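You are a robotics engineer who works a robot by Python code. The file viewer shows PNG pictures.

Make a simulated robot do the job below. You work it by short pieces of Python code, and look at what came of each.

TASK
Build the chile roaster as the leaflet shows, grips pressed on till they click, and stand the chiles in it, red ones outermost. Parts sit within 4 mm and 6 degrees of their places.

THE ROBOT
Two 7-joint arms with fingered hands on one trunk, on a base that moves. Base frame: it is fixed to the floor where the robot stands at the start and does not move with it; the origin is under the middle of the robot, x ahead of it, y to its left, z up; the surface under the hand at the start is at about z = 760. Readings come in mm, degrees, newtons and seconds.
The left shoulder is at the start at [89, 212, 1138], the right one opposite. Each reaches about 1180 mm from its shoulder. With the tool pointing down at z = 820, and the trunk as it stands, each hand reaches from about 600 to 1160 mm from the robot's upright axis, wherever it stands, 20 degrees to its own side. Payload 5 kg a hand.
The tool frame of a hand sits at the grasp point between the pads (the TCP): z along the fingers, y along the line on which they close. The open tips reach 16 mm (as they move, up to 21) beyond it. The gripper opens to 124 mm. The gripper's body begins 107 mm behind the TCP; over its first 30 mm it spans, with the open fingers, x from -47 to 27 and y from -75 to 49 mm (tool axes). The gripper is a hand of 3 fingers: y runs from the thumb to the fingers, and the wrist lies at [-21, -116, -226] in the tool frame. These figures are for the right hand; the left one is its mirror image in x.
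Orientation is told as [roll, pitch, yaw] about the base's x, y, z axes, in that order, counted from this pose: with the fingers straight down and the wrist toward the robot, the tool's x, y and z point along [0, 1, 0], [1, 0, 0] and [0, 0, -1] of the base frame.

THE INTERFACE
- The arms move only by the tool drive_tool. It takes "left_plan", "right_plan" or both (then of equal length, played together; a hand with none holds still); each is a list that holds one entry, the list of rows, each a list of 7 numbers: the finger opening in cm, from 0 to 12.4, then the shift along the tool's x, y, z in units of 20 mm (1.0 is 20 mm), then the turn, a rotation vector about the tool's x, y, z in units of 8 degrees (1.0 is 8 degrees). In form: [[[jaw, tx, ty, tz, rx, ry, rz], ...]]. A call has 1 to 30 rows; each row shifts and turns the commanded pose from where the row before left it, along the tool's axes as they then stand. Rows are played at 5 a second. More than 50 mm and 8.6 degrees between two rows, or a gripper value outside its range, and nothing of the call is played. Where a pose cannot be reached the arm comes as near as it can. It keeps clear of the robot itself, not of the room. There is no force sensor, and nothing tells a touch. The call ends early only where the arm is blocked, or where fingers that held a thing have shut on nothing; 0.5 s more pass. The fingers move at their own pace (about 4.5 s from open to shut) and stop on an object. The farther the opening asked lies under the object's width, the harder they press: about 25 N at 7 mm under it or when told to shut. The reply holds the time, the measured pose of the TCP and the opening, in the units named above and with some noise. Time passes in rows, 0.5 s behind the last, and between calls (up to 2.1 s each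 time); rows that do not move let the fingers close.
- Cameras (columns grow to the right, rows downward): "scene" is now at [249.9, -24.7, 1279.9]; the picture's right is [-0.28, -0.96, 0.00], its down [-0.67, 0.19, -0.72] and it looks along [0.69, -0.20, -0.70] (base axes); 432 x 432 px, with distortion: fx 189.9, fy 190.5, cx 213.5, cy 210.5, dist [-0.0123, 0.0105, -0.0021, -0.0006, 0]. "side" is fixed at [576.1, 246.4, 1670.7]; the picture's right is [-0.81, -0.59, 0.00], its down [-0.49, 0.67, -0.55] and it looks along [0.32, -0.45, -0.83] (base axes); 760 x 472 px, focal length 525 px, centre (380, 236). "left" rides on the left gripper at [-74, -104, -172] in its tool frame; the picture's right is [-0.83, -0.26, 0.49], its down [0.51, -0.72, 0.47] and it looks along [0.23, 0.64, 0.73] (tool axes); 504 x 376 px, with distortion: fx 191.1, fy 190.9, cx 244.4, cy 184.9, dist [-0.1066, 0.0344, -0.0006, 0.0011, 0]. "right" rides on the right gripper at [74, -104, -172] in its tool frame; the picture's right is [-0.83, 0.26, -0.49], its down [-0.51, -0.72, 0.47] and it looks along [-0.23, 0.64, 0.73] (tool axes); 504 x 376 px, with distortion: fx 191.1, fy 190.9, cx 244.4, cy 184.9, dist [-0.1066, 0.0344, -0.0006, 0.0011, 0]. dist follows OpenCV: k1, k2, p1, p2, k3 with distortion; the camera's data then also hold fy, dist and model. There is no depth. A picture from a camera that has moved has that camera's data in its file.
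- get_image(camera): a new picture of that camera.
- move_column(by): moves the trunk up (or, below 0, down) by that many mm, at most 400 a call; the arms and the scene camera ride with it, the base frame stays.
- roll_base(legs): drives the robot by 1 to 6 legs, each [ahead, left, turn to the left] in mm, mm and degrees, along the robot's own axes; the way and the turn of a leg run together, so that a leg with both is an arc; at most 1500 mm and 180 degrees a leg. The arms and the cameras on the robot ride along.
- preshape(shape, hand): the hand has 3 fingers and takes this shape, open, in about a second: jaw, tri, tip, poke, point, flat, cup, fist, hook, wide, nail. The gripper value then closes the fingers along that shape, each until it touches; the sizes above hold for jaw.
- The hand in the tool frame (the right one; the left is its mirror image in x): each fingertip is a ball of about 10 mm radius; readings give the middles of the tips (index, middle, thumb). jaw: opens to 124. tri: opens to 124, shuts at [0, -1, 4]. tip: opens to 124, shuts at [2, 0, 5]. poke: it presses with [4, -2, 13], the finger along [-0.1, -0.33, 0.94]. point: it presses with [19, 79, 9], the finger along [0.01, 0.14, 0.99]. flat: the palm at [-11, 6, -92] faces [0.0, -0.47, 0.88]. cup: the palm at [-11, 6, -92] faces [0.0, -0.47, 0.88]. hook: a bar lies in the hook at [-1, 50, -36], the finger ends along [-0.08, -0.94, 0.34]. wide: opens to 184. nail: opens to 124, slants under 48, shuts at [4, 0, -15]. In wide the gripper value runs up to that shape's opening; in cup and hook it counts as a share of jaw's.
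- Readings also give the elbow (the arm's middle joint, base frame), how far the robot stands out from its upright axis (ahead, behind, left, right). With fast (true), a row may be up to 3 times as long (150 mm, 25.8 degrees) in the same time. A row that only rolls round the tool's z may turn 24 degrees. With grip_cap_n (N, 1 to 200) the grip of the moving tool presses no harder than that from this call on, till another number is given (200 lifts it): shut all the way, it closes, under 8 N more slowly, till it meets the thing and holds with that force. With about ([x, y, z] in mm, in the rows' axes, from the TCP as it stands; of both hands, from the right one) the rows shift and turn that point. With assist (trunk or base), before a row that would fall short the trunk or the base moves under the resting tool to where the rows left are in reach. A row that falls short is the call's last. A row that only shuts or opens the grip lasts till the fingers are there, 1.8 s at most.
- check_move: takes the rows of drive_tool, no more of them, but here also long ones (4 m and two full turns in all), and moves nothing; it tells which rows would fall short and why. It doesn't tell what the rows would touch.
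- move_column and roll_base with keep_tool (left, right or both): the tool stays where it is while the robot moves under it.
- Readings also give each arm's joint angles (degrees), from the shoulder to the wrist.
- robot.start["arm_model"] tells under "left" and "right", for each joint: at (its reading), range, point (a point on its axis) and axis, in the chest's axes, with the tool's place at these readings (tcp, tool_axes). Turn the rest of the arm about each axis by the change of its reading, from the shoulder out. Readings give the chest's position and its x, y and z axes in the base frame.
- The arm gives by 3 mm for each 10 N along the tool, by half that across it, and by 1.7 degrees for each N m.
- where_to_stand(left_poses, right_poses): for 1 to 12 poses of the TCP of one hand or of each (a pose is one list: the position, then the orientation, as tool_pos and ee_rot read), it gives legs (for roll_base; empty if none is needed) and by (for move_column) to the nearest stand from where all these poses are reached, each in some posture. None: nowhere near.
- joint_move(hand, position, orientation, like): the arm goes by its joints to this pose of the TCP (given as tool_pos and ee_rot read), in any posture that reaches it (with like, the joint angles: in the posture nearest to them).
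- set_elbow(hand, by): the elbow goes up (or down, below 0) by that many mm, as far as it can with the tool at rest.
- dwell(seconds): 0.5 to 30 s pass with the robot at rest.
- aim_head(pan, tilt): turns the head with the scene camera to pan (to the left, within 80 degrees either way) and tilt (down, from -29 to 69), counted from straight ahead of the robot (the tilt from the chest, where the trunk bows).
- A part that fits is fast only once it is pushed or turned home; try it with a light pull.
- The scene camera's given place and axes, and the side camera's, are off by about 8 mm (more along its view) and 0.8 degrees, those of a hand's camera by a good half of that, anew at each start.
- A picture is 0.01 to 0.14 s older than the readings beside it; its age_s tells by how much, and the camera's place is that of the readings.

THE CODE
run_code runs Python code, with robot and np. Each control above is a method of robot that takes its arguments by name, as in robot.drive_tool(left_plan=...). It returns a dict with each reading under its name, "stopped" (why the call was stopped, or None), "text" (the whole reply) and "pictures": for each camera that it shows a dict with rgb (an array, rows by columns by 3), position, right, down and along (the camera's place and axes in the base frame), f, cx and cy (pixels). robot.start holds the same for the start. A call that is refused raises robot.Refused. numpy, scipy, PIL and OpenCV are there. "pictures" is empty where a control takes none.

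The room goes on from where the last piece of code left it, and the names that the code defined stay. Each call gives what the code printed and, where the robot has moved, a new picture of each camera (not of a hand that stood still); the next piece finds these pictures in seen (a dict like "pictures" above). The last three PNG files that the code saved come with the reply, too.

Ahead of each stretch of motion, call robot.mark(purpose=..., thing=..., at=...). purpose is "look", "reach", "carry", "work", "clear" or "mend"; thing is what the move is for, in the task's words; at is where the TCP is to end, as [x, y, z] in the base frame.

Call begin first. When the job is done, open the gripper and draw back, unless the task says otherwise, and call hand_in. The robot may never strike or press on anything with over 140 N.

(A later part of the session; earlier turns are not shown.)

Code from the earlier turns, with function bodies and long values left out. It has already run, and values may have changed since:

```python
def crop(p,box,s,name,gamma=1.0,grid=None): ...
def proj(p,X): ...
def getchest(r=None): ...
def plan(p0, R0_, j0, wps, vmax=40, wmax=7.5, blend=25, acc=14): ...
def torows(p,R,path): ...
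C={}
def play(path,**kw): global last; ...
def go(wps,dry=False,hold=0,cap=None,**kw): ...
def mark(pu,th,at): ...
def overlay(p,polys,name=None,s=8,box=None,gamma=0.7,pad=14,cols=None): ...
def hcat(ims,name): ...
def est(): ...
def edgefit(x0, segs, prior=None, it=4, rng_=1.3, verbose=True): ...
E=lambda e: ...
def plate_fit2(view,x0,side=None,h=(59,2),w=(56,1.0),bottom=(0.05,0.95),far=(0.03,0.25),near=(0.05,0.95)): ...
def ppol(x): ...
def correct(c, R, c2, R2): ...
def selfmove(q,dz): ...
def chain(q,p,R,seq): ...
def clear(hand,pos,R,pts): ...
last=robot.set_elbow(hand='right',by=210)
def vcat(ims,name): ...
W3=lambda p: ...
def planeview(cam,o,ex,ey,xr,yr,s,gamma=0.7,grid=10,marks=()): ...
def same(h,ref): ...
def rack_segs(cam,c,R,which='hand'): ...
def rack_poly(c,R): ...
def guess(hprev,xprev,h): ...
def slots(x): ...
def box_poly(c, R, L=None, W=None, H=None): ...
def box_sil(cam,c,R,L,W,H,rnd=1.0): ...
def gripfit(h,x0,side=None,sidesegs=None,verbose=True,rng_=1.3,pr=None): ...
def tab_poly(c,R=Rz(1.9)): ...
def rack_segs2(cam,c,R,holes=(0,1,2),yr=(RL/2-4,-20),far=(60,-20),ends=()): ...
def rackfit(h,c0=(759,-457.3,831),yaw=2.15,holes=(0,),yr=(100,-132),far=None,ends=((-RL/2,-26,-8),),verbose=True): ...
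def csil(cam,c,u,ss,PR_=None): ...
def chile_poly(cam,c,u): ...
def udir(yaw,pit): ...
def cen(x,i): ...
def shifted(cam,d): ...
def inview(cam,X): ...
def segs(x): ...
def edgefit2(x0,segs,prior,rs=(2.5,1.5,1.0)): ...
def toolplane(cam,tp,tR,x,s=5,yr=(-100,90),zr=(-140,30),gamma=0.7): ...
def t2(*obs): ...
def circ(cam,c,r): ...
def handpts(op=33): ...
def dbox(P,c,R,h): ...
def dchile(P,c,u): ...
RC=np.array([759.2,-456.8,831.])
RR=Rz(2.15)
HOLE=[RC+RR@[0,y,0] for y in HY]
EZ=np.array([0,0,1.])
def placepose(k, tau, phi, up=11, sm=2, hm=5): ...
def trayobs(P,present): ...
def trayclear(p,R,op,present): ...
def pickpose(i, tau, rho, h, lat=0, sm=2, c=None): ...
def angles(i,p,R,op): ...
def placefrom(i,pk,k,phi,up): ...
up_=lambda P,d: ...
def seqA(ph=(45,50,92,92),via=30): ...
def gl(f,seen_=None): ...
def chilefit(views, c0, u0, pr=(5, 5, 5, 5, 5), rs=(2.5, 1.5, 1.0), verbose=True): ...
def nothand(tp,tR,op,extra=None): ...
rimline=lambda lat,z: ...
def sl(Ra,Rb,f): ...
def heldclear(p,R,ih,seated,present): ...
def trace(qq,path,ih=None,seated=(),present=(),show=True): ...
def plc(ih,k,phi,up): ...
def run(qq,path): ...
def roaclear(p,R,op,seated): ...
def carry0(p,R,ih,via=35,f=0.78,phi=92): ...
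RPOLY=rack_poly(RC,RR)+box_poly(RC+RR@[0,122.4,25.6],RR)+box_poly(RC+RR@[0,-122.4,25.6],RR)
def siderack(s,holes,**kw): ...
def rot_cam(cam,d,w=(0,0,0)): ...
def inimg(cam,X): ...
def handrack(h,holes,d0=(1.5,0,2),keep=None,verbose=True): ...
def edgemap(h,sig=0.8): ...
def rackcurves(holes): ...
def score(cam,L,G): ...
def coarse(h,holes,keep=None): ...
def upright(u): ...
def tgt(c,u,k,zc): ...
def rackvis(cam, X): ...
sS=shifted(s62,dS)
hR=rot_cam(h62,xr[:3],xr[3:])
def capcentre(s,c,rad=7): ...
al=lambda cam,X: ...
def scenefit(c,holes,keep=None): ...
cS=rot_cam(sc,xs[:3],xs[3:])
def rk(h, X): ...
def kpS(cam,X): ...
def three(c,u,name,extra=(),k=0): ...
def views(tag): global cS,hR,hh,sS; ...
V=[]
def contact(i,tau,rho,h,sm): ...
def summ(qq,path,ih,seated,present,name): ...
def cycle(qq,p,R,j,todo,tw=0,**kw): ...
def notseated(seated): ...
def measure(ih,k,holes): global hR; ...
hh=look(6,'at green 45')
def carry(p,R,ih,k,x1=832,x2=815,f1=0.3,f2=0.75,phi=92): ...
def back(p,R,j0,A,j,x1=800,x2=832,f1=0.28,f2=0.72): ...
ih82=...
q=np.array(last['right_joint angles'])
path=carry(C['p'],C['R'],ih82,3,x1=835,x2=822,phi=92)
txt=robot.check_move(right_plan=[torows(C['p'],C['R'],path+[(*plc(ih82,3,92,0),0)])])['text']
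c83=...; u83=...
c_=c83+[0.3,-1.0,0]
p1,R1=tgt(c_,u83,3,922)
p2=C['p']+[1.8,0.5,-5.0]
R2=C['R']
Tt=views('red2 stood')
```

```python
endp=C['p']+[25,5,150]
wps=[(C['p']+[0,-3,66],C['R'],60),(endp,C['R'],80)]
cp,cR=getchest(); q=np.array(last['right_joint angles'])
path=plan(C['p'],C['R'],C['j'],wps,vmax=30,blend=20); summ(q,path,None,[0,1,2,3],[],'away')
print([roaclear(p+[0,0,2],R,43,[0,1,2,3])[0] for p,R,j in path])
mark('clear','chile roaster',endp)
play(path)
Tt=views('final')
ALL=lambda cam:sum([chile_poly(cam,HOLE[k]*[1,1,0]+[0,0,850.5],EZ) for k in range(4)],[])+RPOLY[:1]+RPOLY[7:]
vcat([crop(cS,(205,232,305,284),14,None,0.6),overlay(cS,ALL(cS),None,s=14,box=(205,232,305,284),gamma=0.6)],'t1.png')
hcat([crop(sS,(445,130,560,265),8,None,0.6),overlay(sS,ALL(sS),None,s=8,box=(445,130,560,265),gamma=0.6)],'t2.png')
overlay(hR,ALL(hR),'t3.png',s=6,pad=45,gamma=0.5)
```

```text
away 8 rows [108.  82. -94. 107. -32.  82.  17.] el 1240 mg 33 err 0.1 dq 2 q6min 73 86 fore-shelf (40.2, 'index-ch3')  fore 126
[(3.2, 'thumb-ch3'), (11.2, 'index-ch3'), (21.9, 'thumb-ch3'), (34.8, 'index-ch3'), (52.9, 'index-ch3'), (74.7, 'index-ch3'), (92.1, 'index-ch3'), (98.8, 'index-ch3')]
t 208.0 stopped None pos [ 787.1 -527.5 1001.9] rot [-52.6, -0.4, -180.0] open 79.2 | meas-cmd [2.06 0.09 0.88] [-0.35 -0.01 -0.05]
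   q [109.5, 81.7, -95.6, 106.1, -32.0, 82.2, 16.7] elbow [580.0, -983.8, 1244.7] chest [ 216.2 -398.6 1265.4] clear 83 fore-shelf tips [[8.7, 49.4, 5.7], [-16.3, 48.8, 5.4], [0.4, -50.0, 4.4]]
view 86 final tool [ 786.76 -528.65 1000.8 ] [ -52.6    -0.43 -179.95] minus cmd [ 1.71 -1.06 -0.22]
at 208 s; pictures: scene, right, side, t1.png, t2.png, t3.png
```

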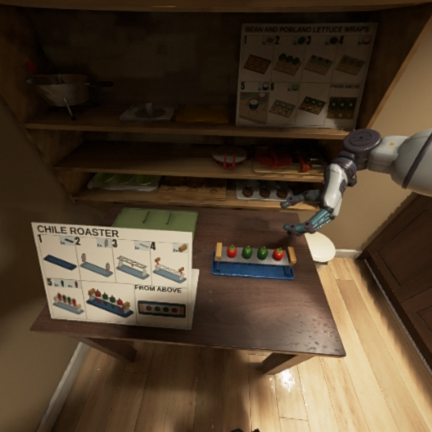

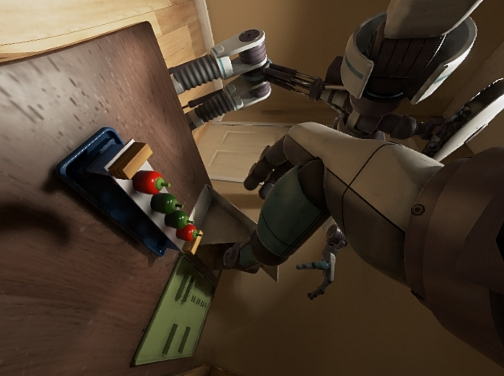

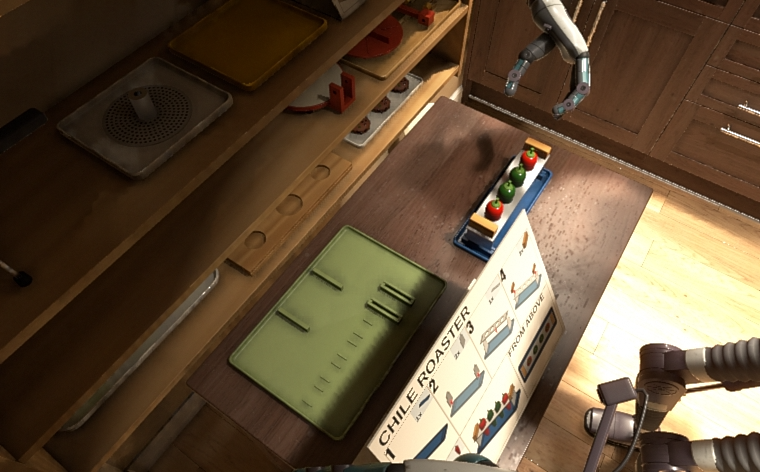

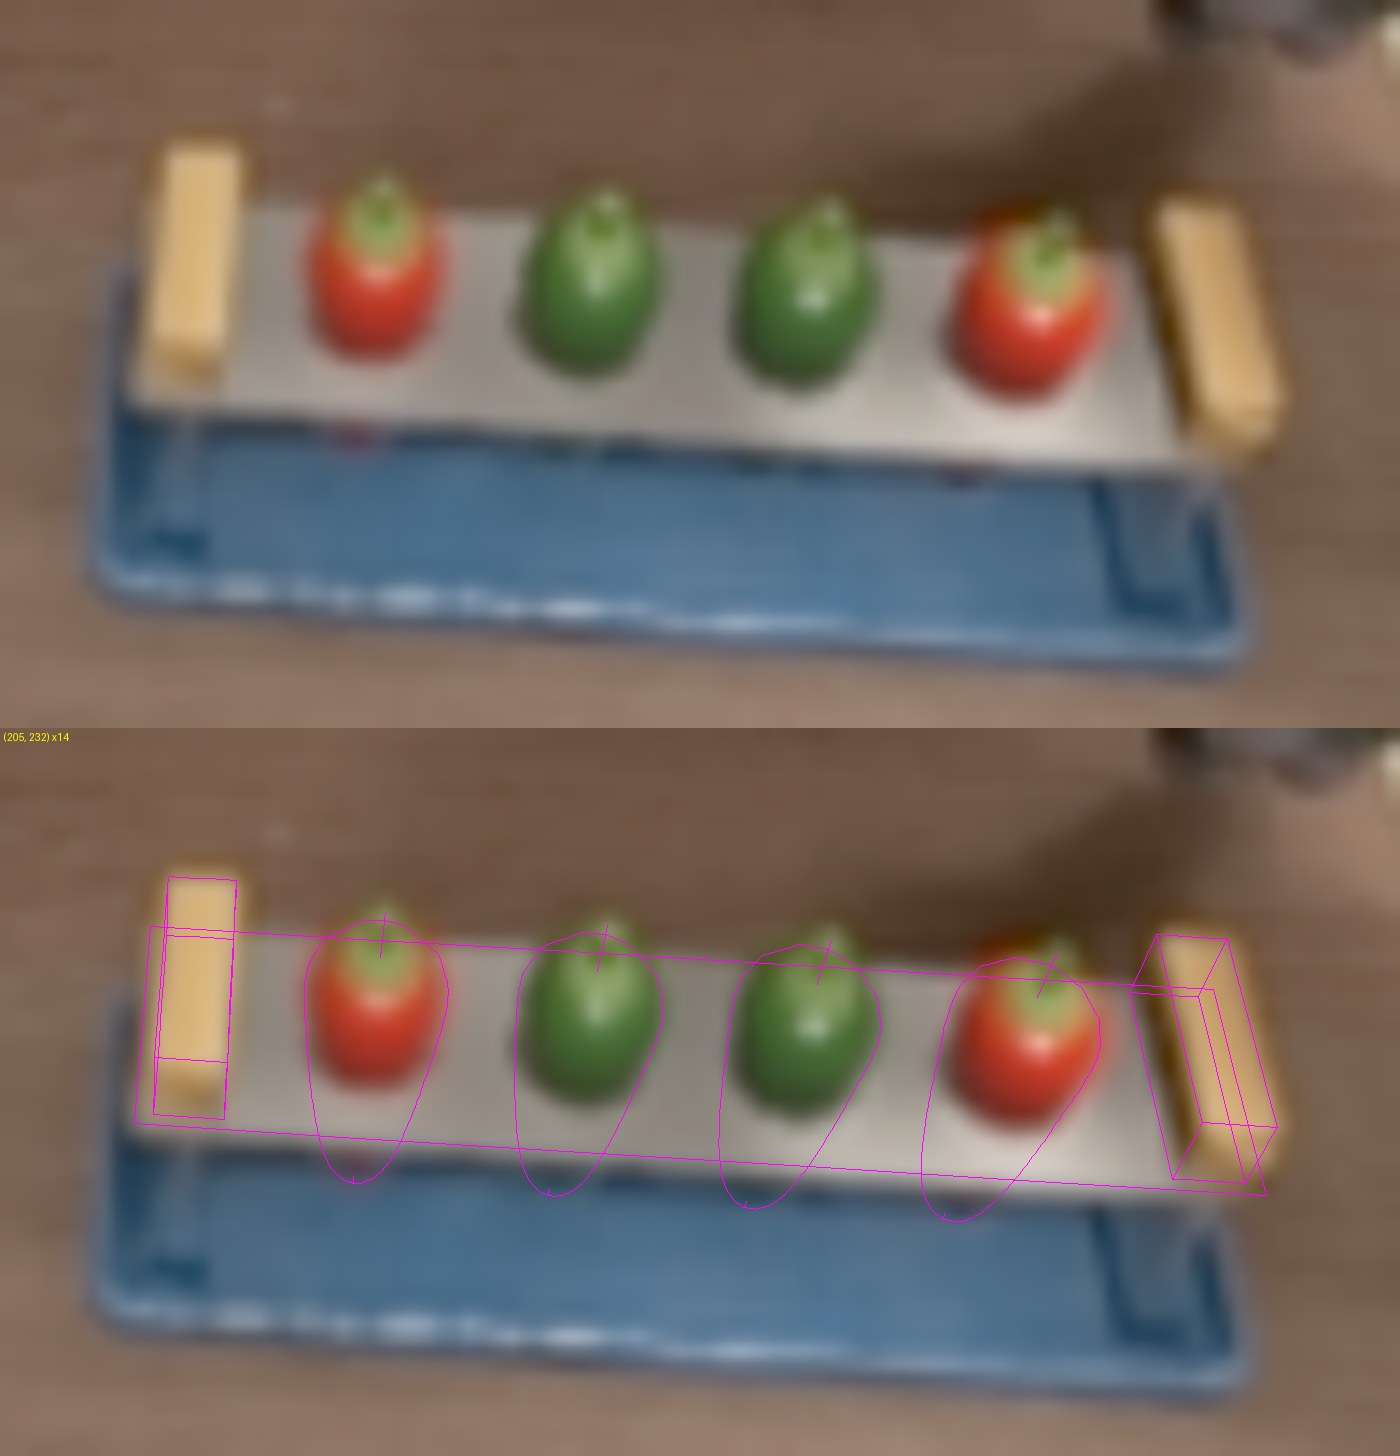

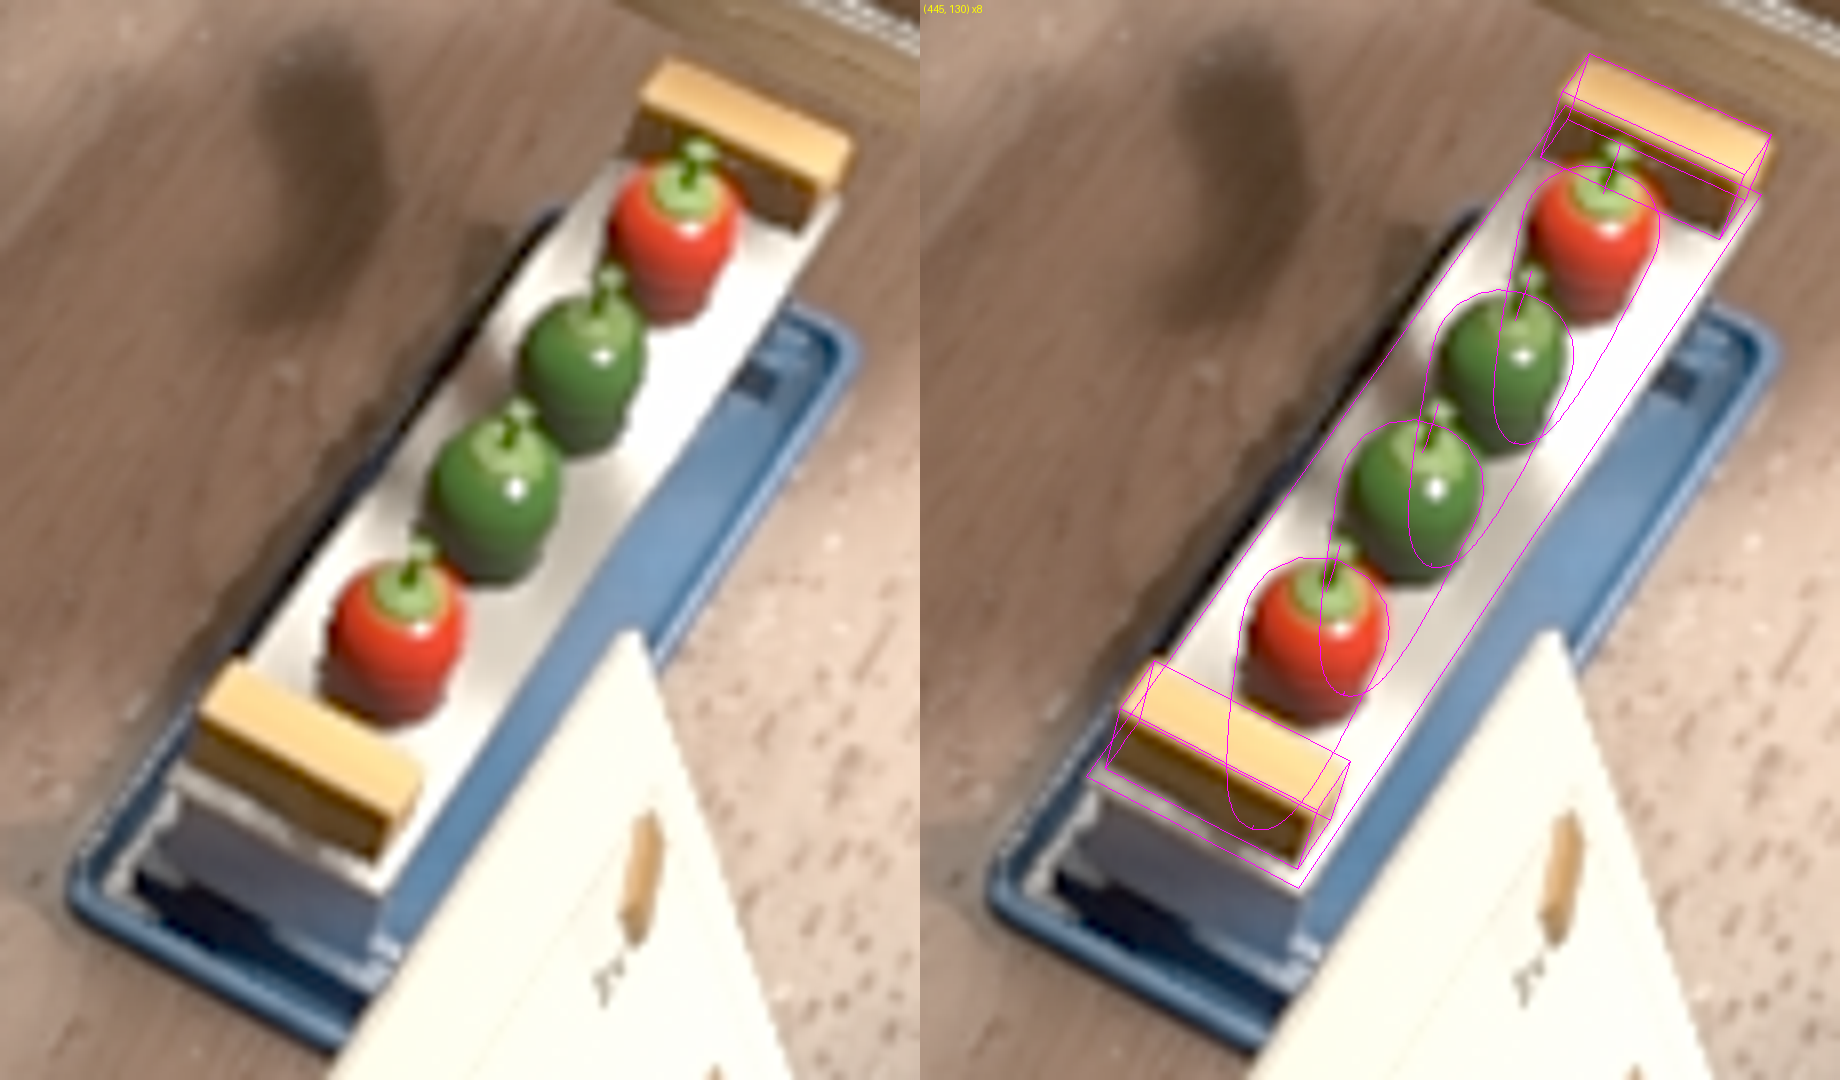

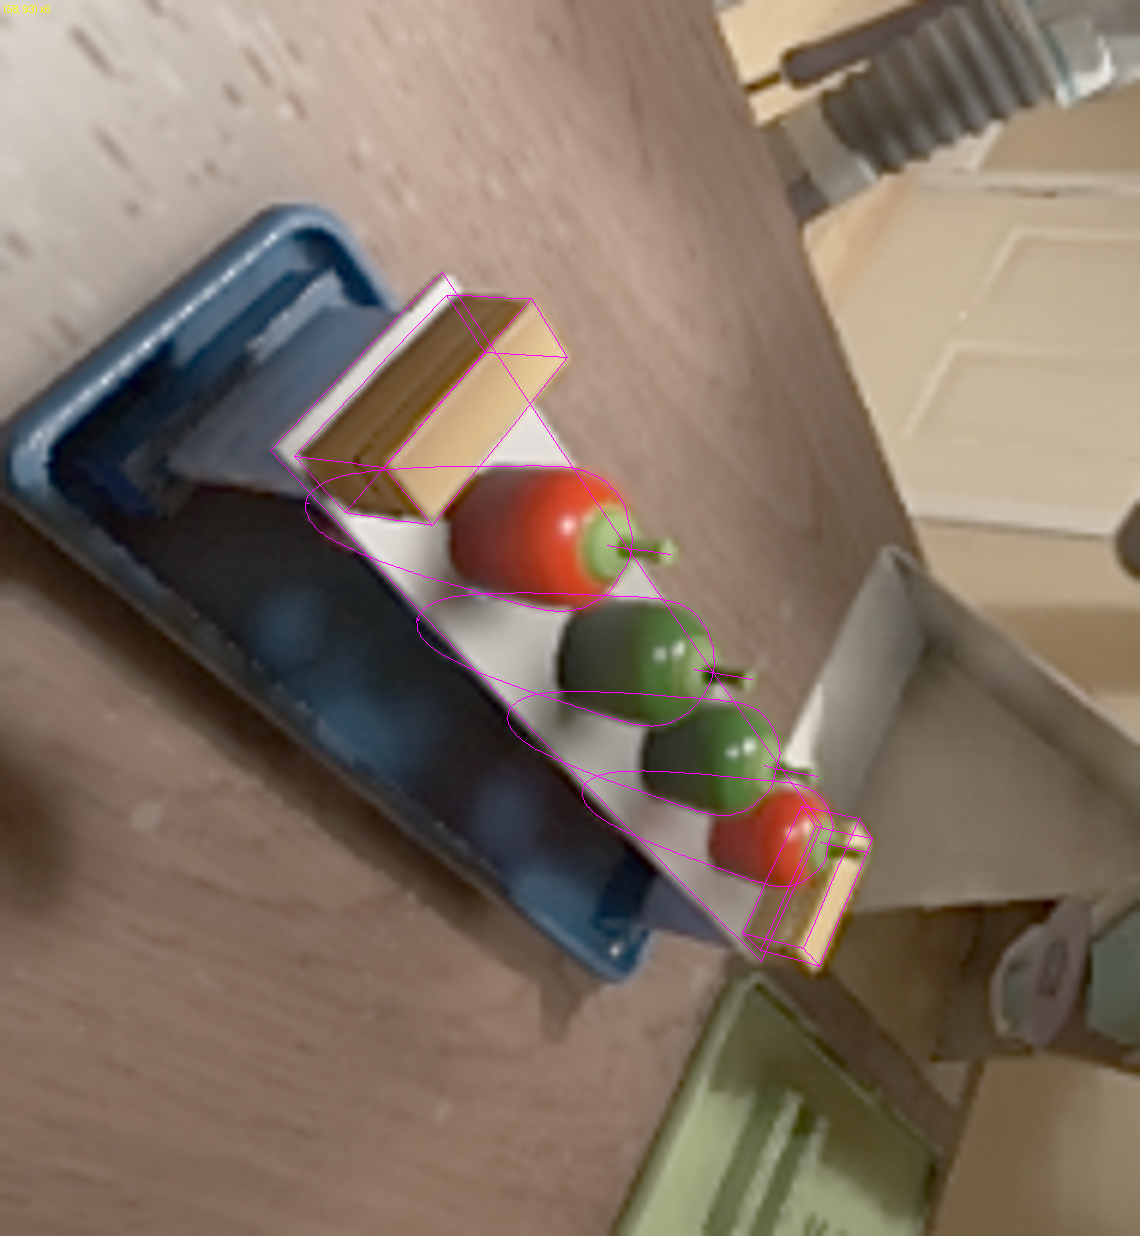

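```python
W_=lambda a,b,z:RC*[1,1,0]+RR@[a,b,z]
def plate_poly(y,hw=33): return [np.array([W_(-hw,y+s,776),W_(-hw,y+s,828),W_(hw,y+s,828),W_(hw,y+s,776),W_(-hw,y+s,776)]) for s in (-1.5,1.5)]
ex=RR@[0,-1,0]; ey=RR@[-1,0,0]
ims=[planeview(cam,RC*[1,1,0]+[0,0,775],ex,ey,(-170,170),(-70,70),4.5,0.55) for cam in (cS,sS,hR)]
vcat(ims,'t1.png')
hv=[v[0] for v in V if v[0]['tag'] in ('green2 stood','green stood')]
hcat([overlay(h,plate_poly(122.4)+plate_poly(-122.4)+RPOLY[:1]+RPOLY[7:],None,s=4,box=(70,30,310,290),gamma=0.55) for h in hv],'t2.png')
hcat([overlay(cS,plate_poly(122.4)+plate_poly(-122.4),None,s=11,box=(205,232,305,284),gamma=0.55),overlay(sS,plate_poly(122.4),None,s=11,box=(445,205,515,265),gamma=0.55)],'t3.png')
```

```text
at 208 s; pictures: t1.png, t2.png, t3.png
```

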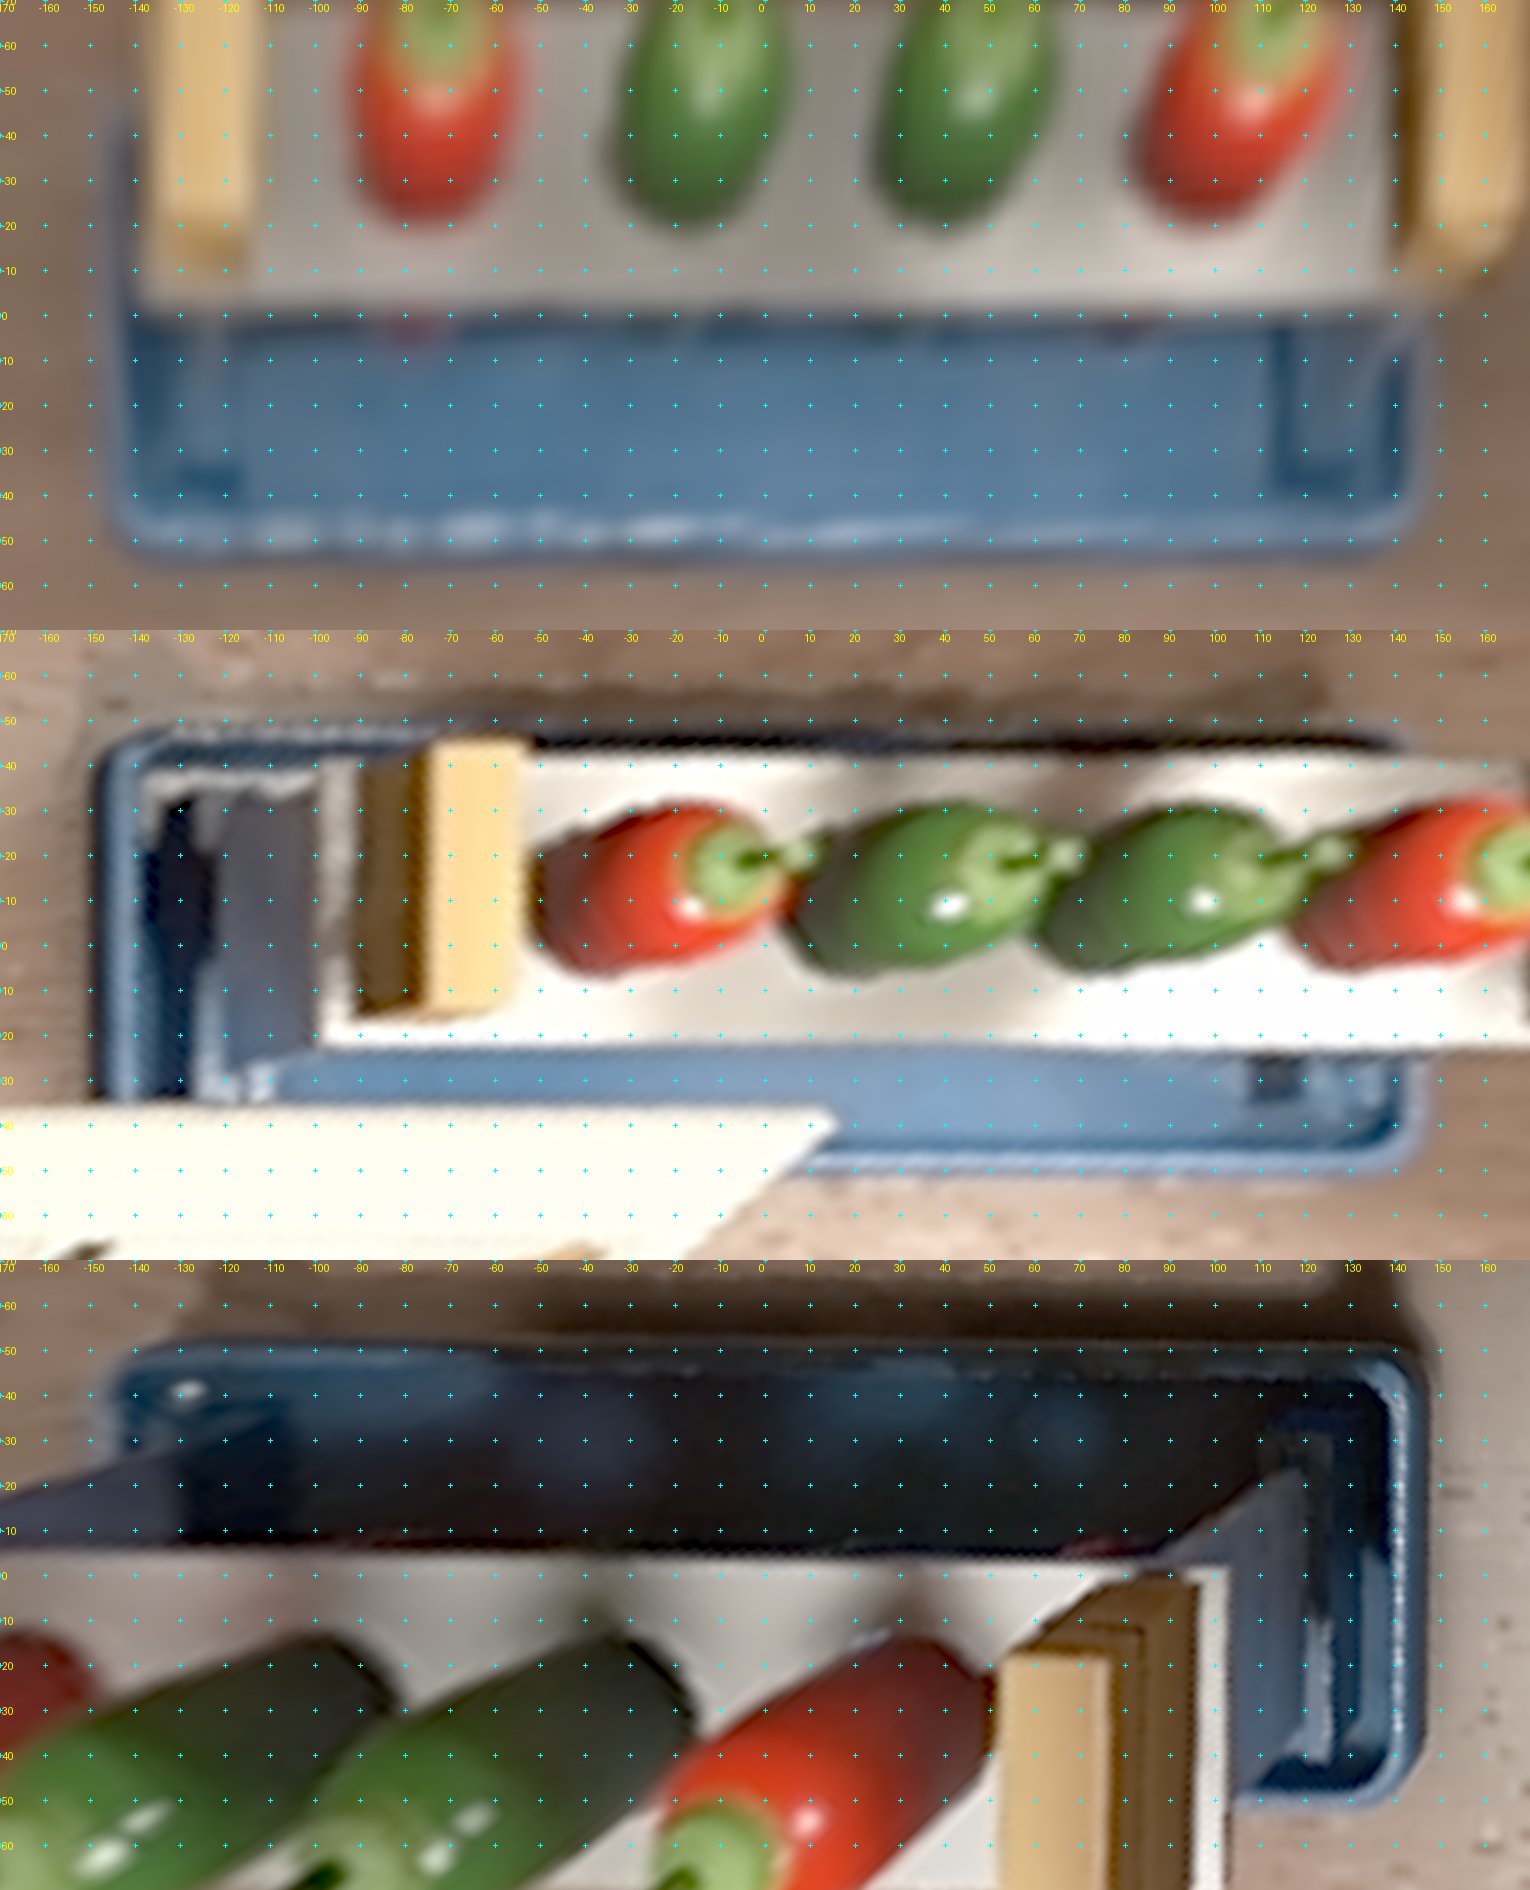

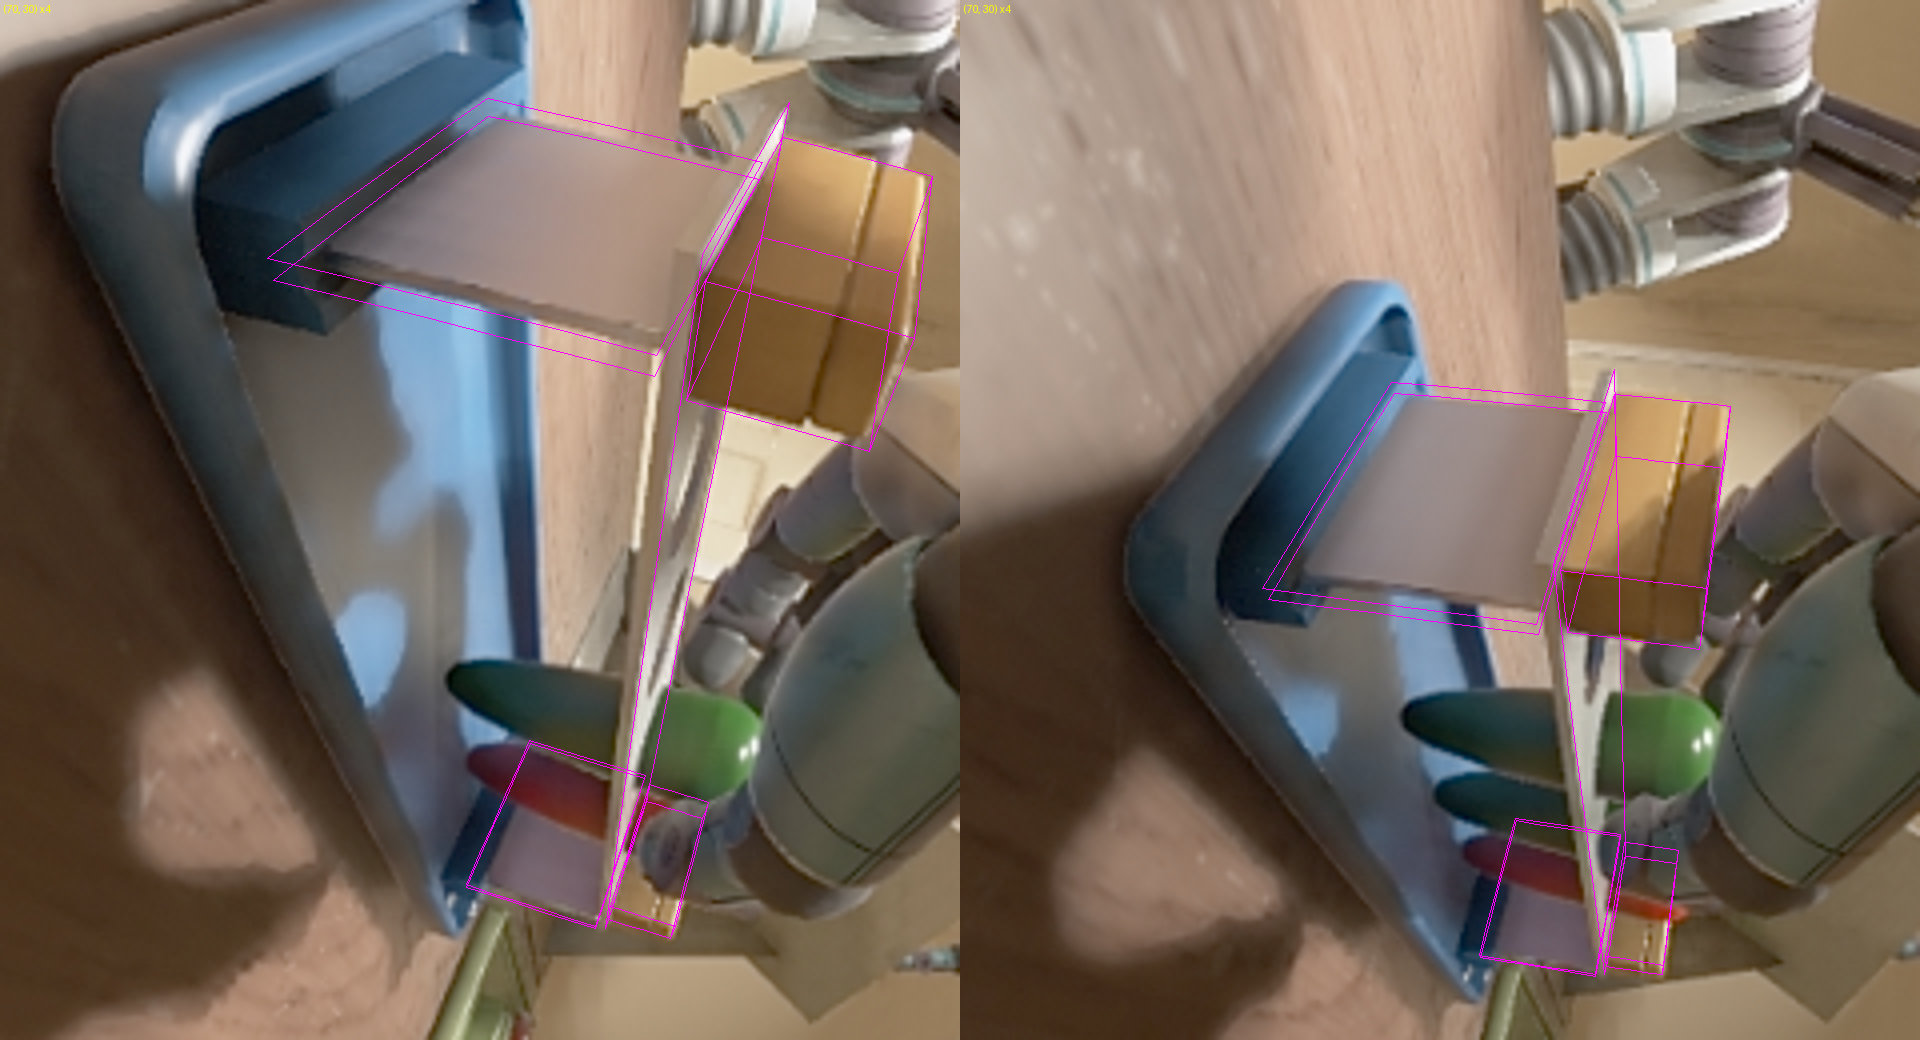

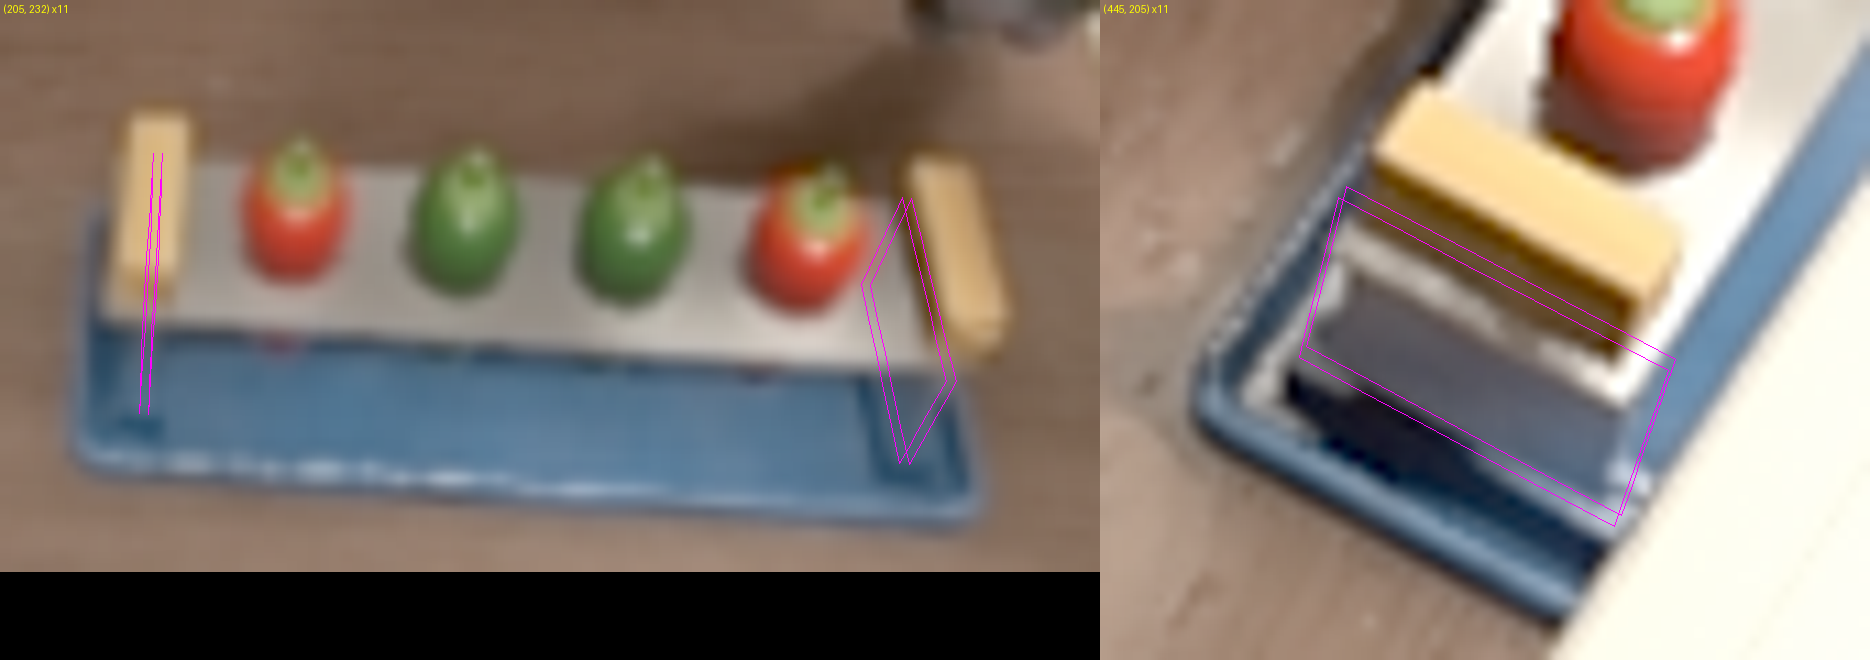

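Request:
hand_in()

```text
Handed in.
```

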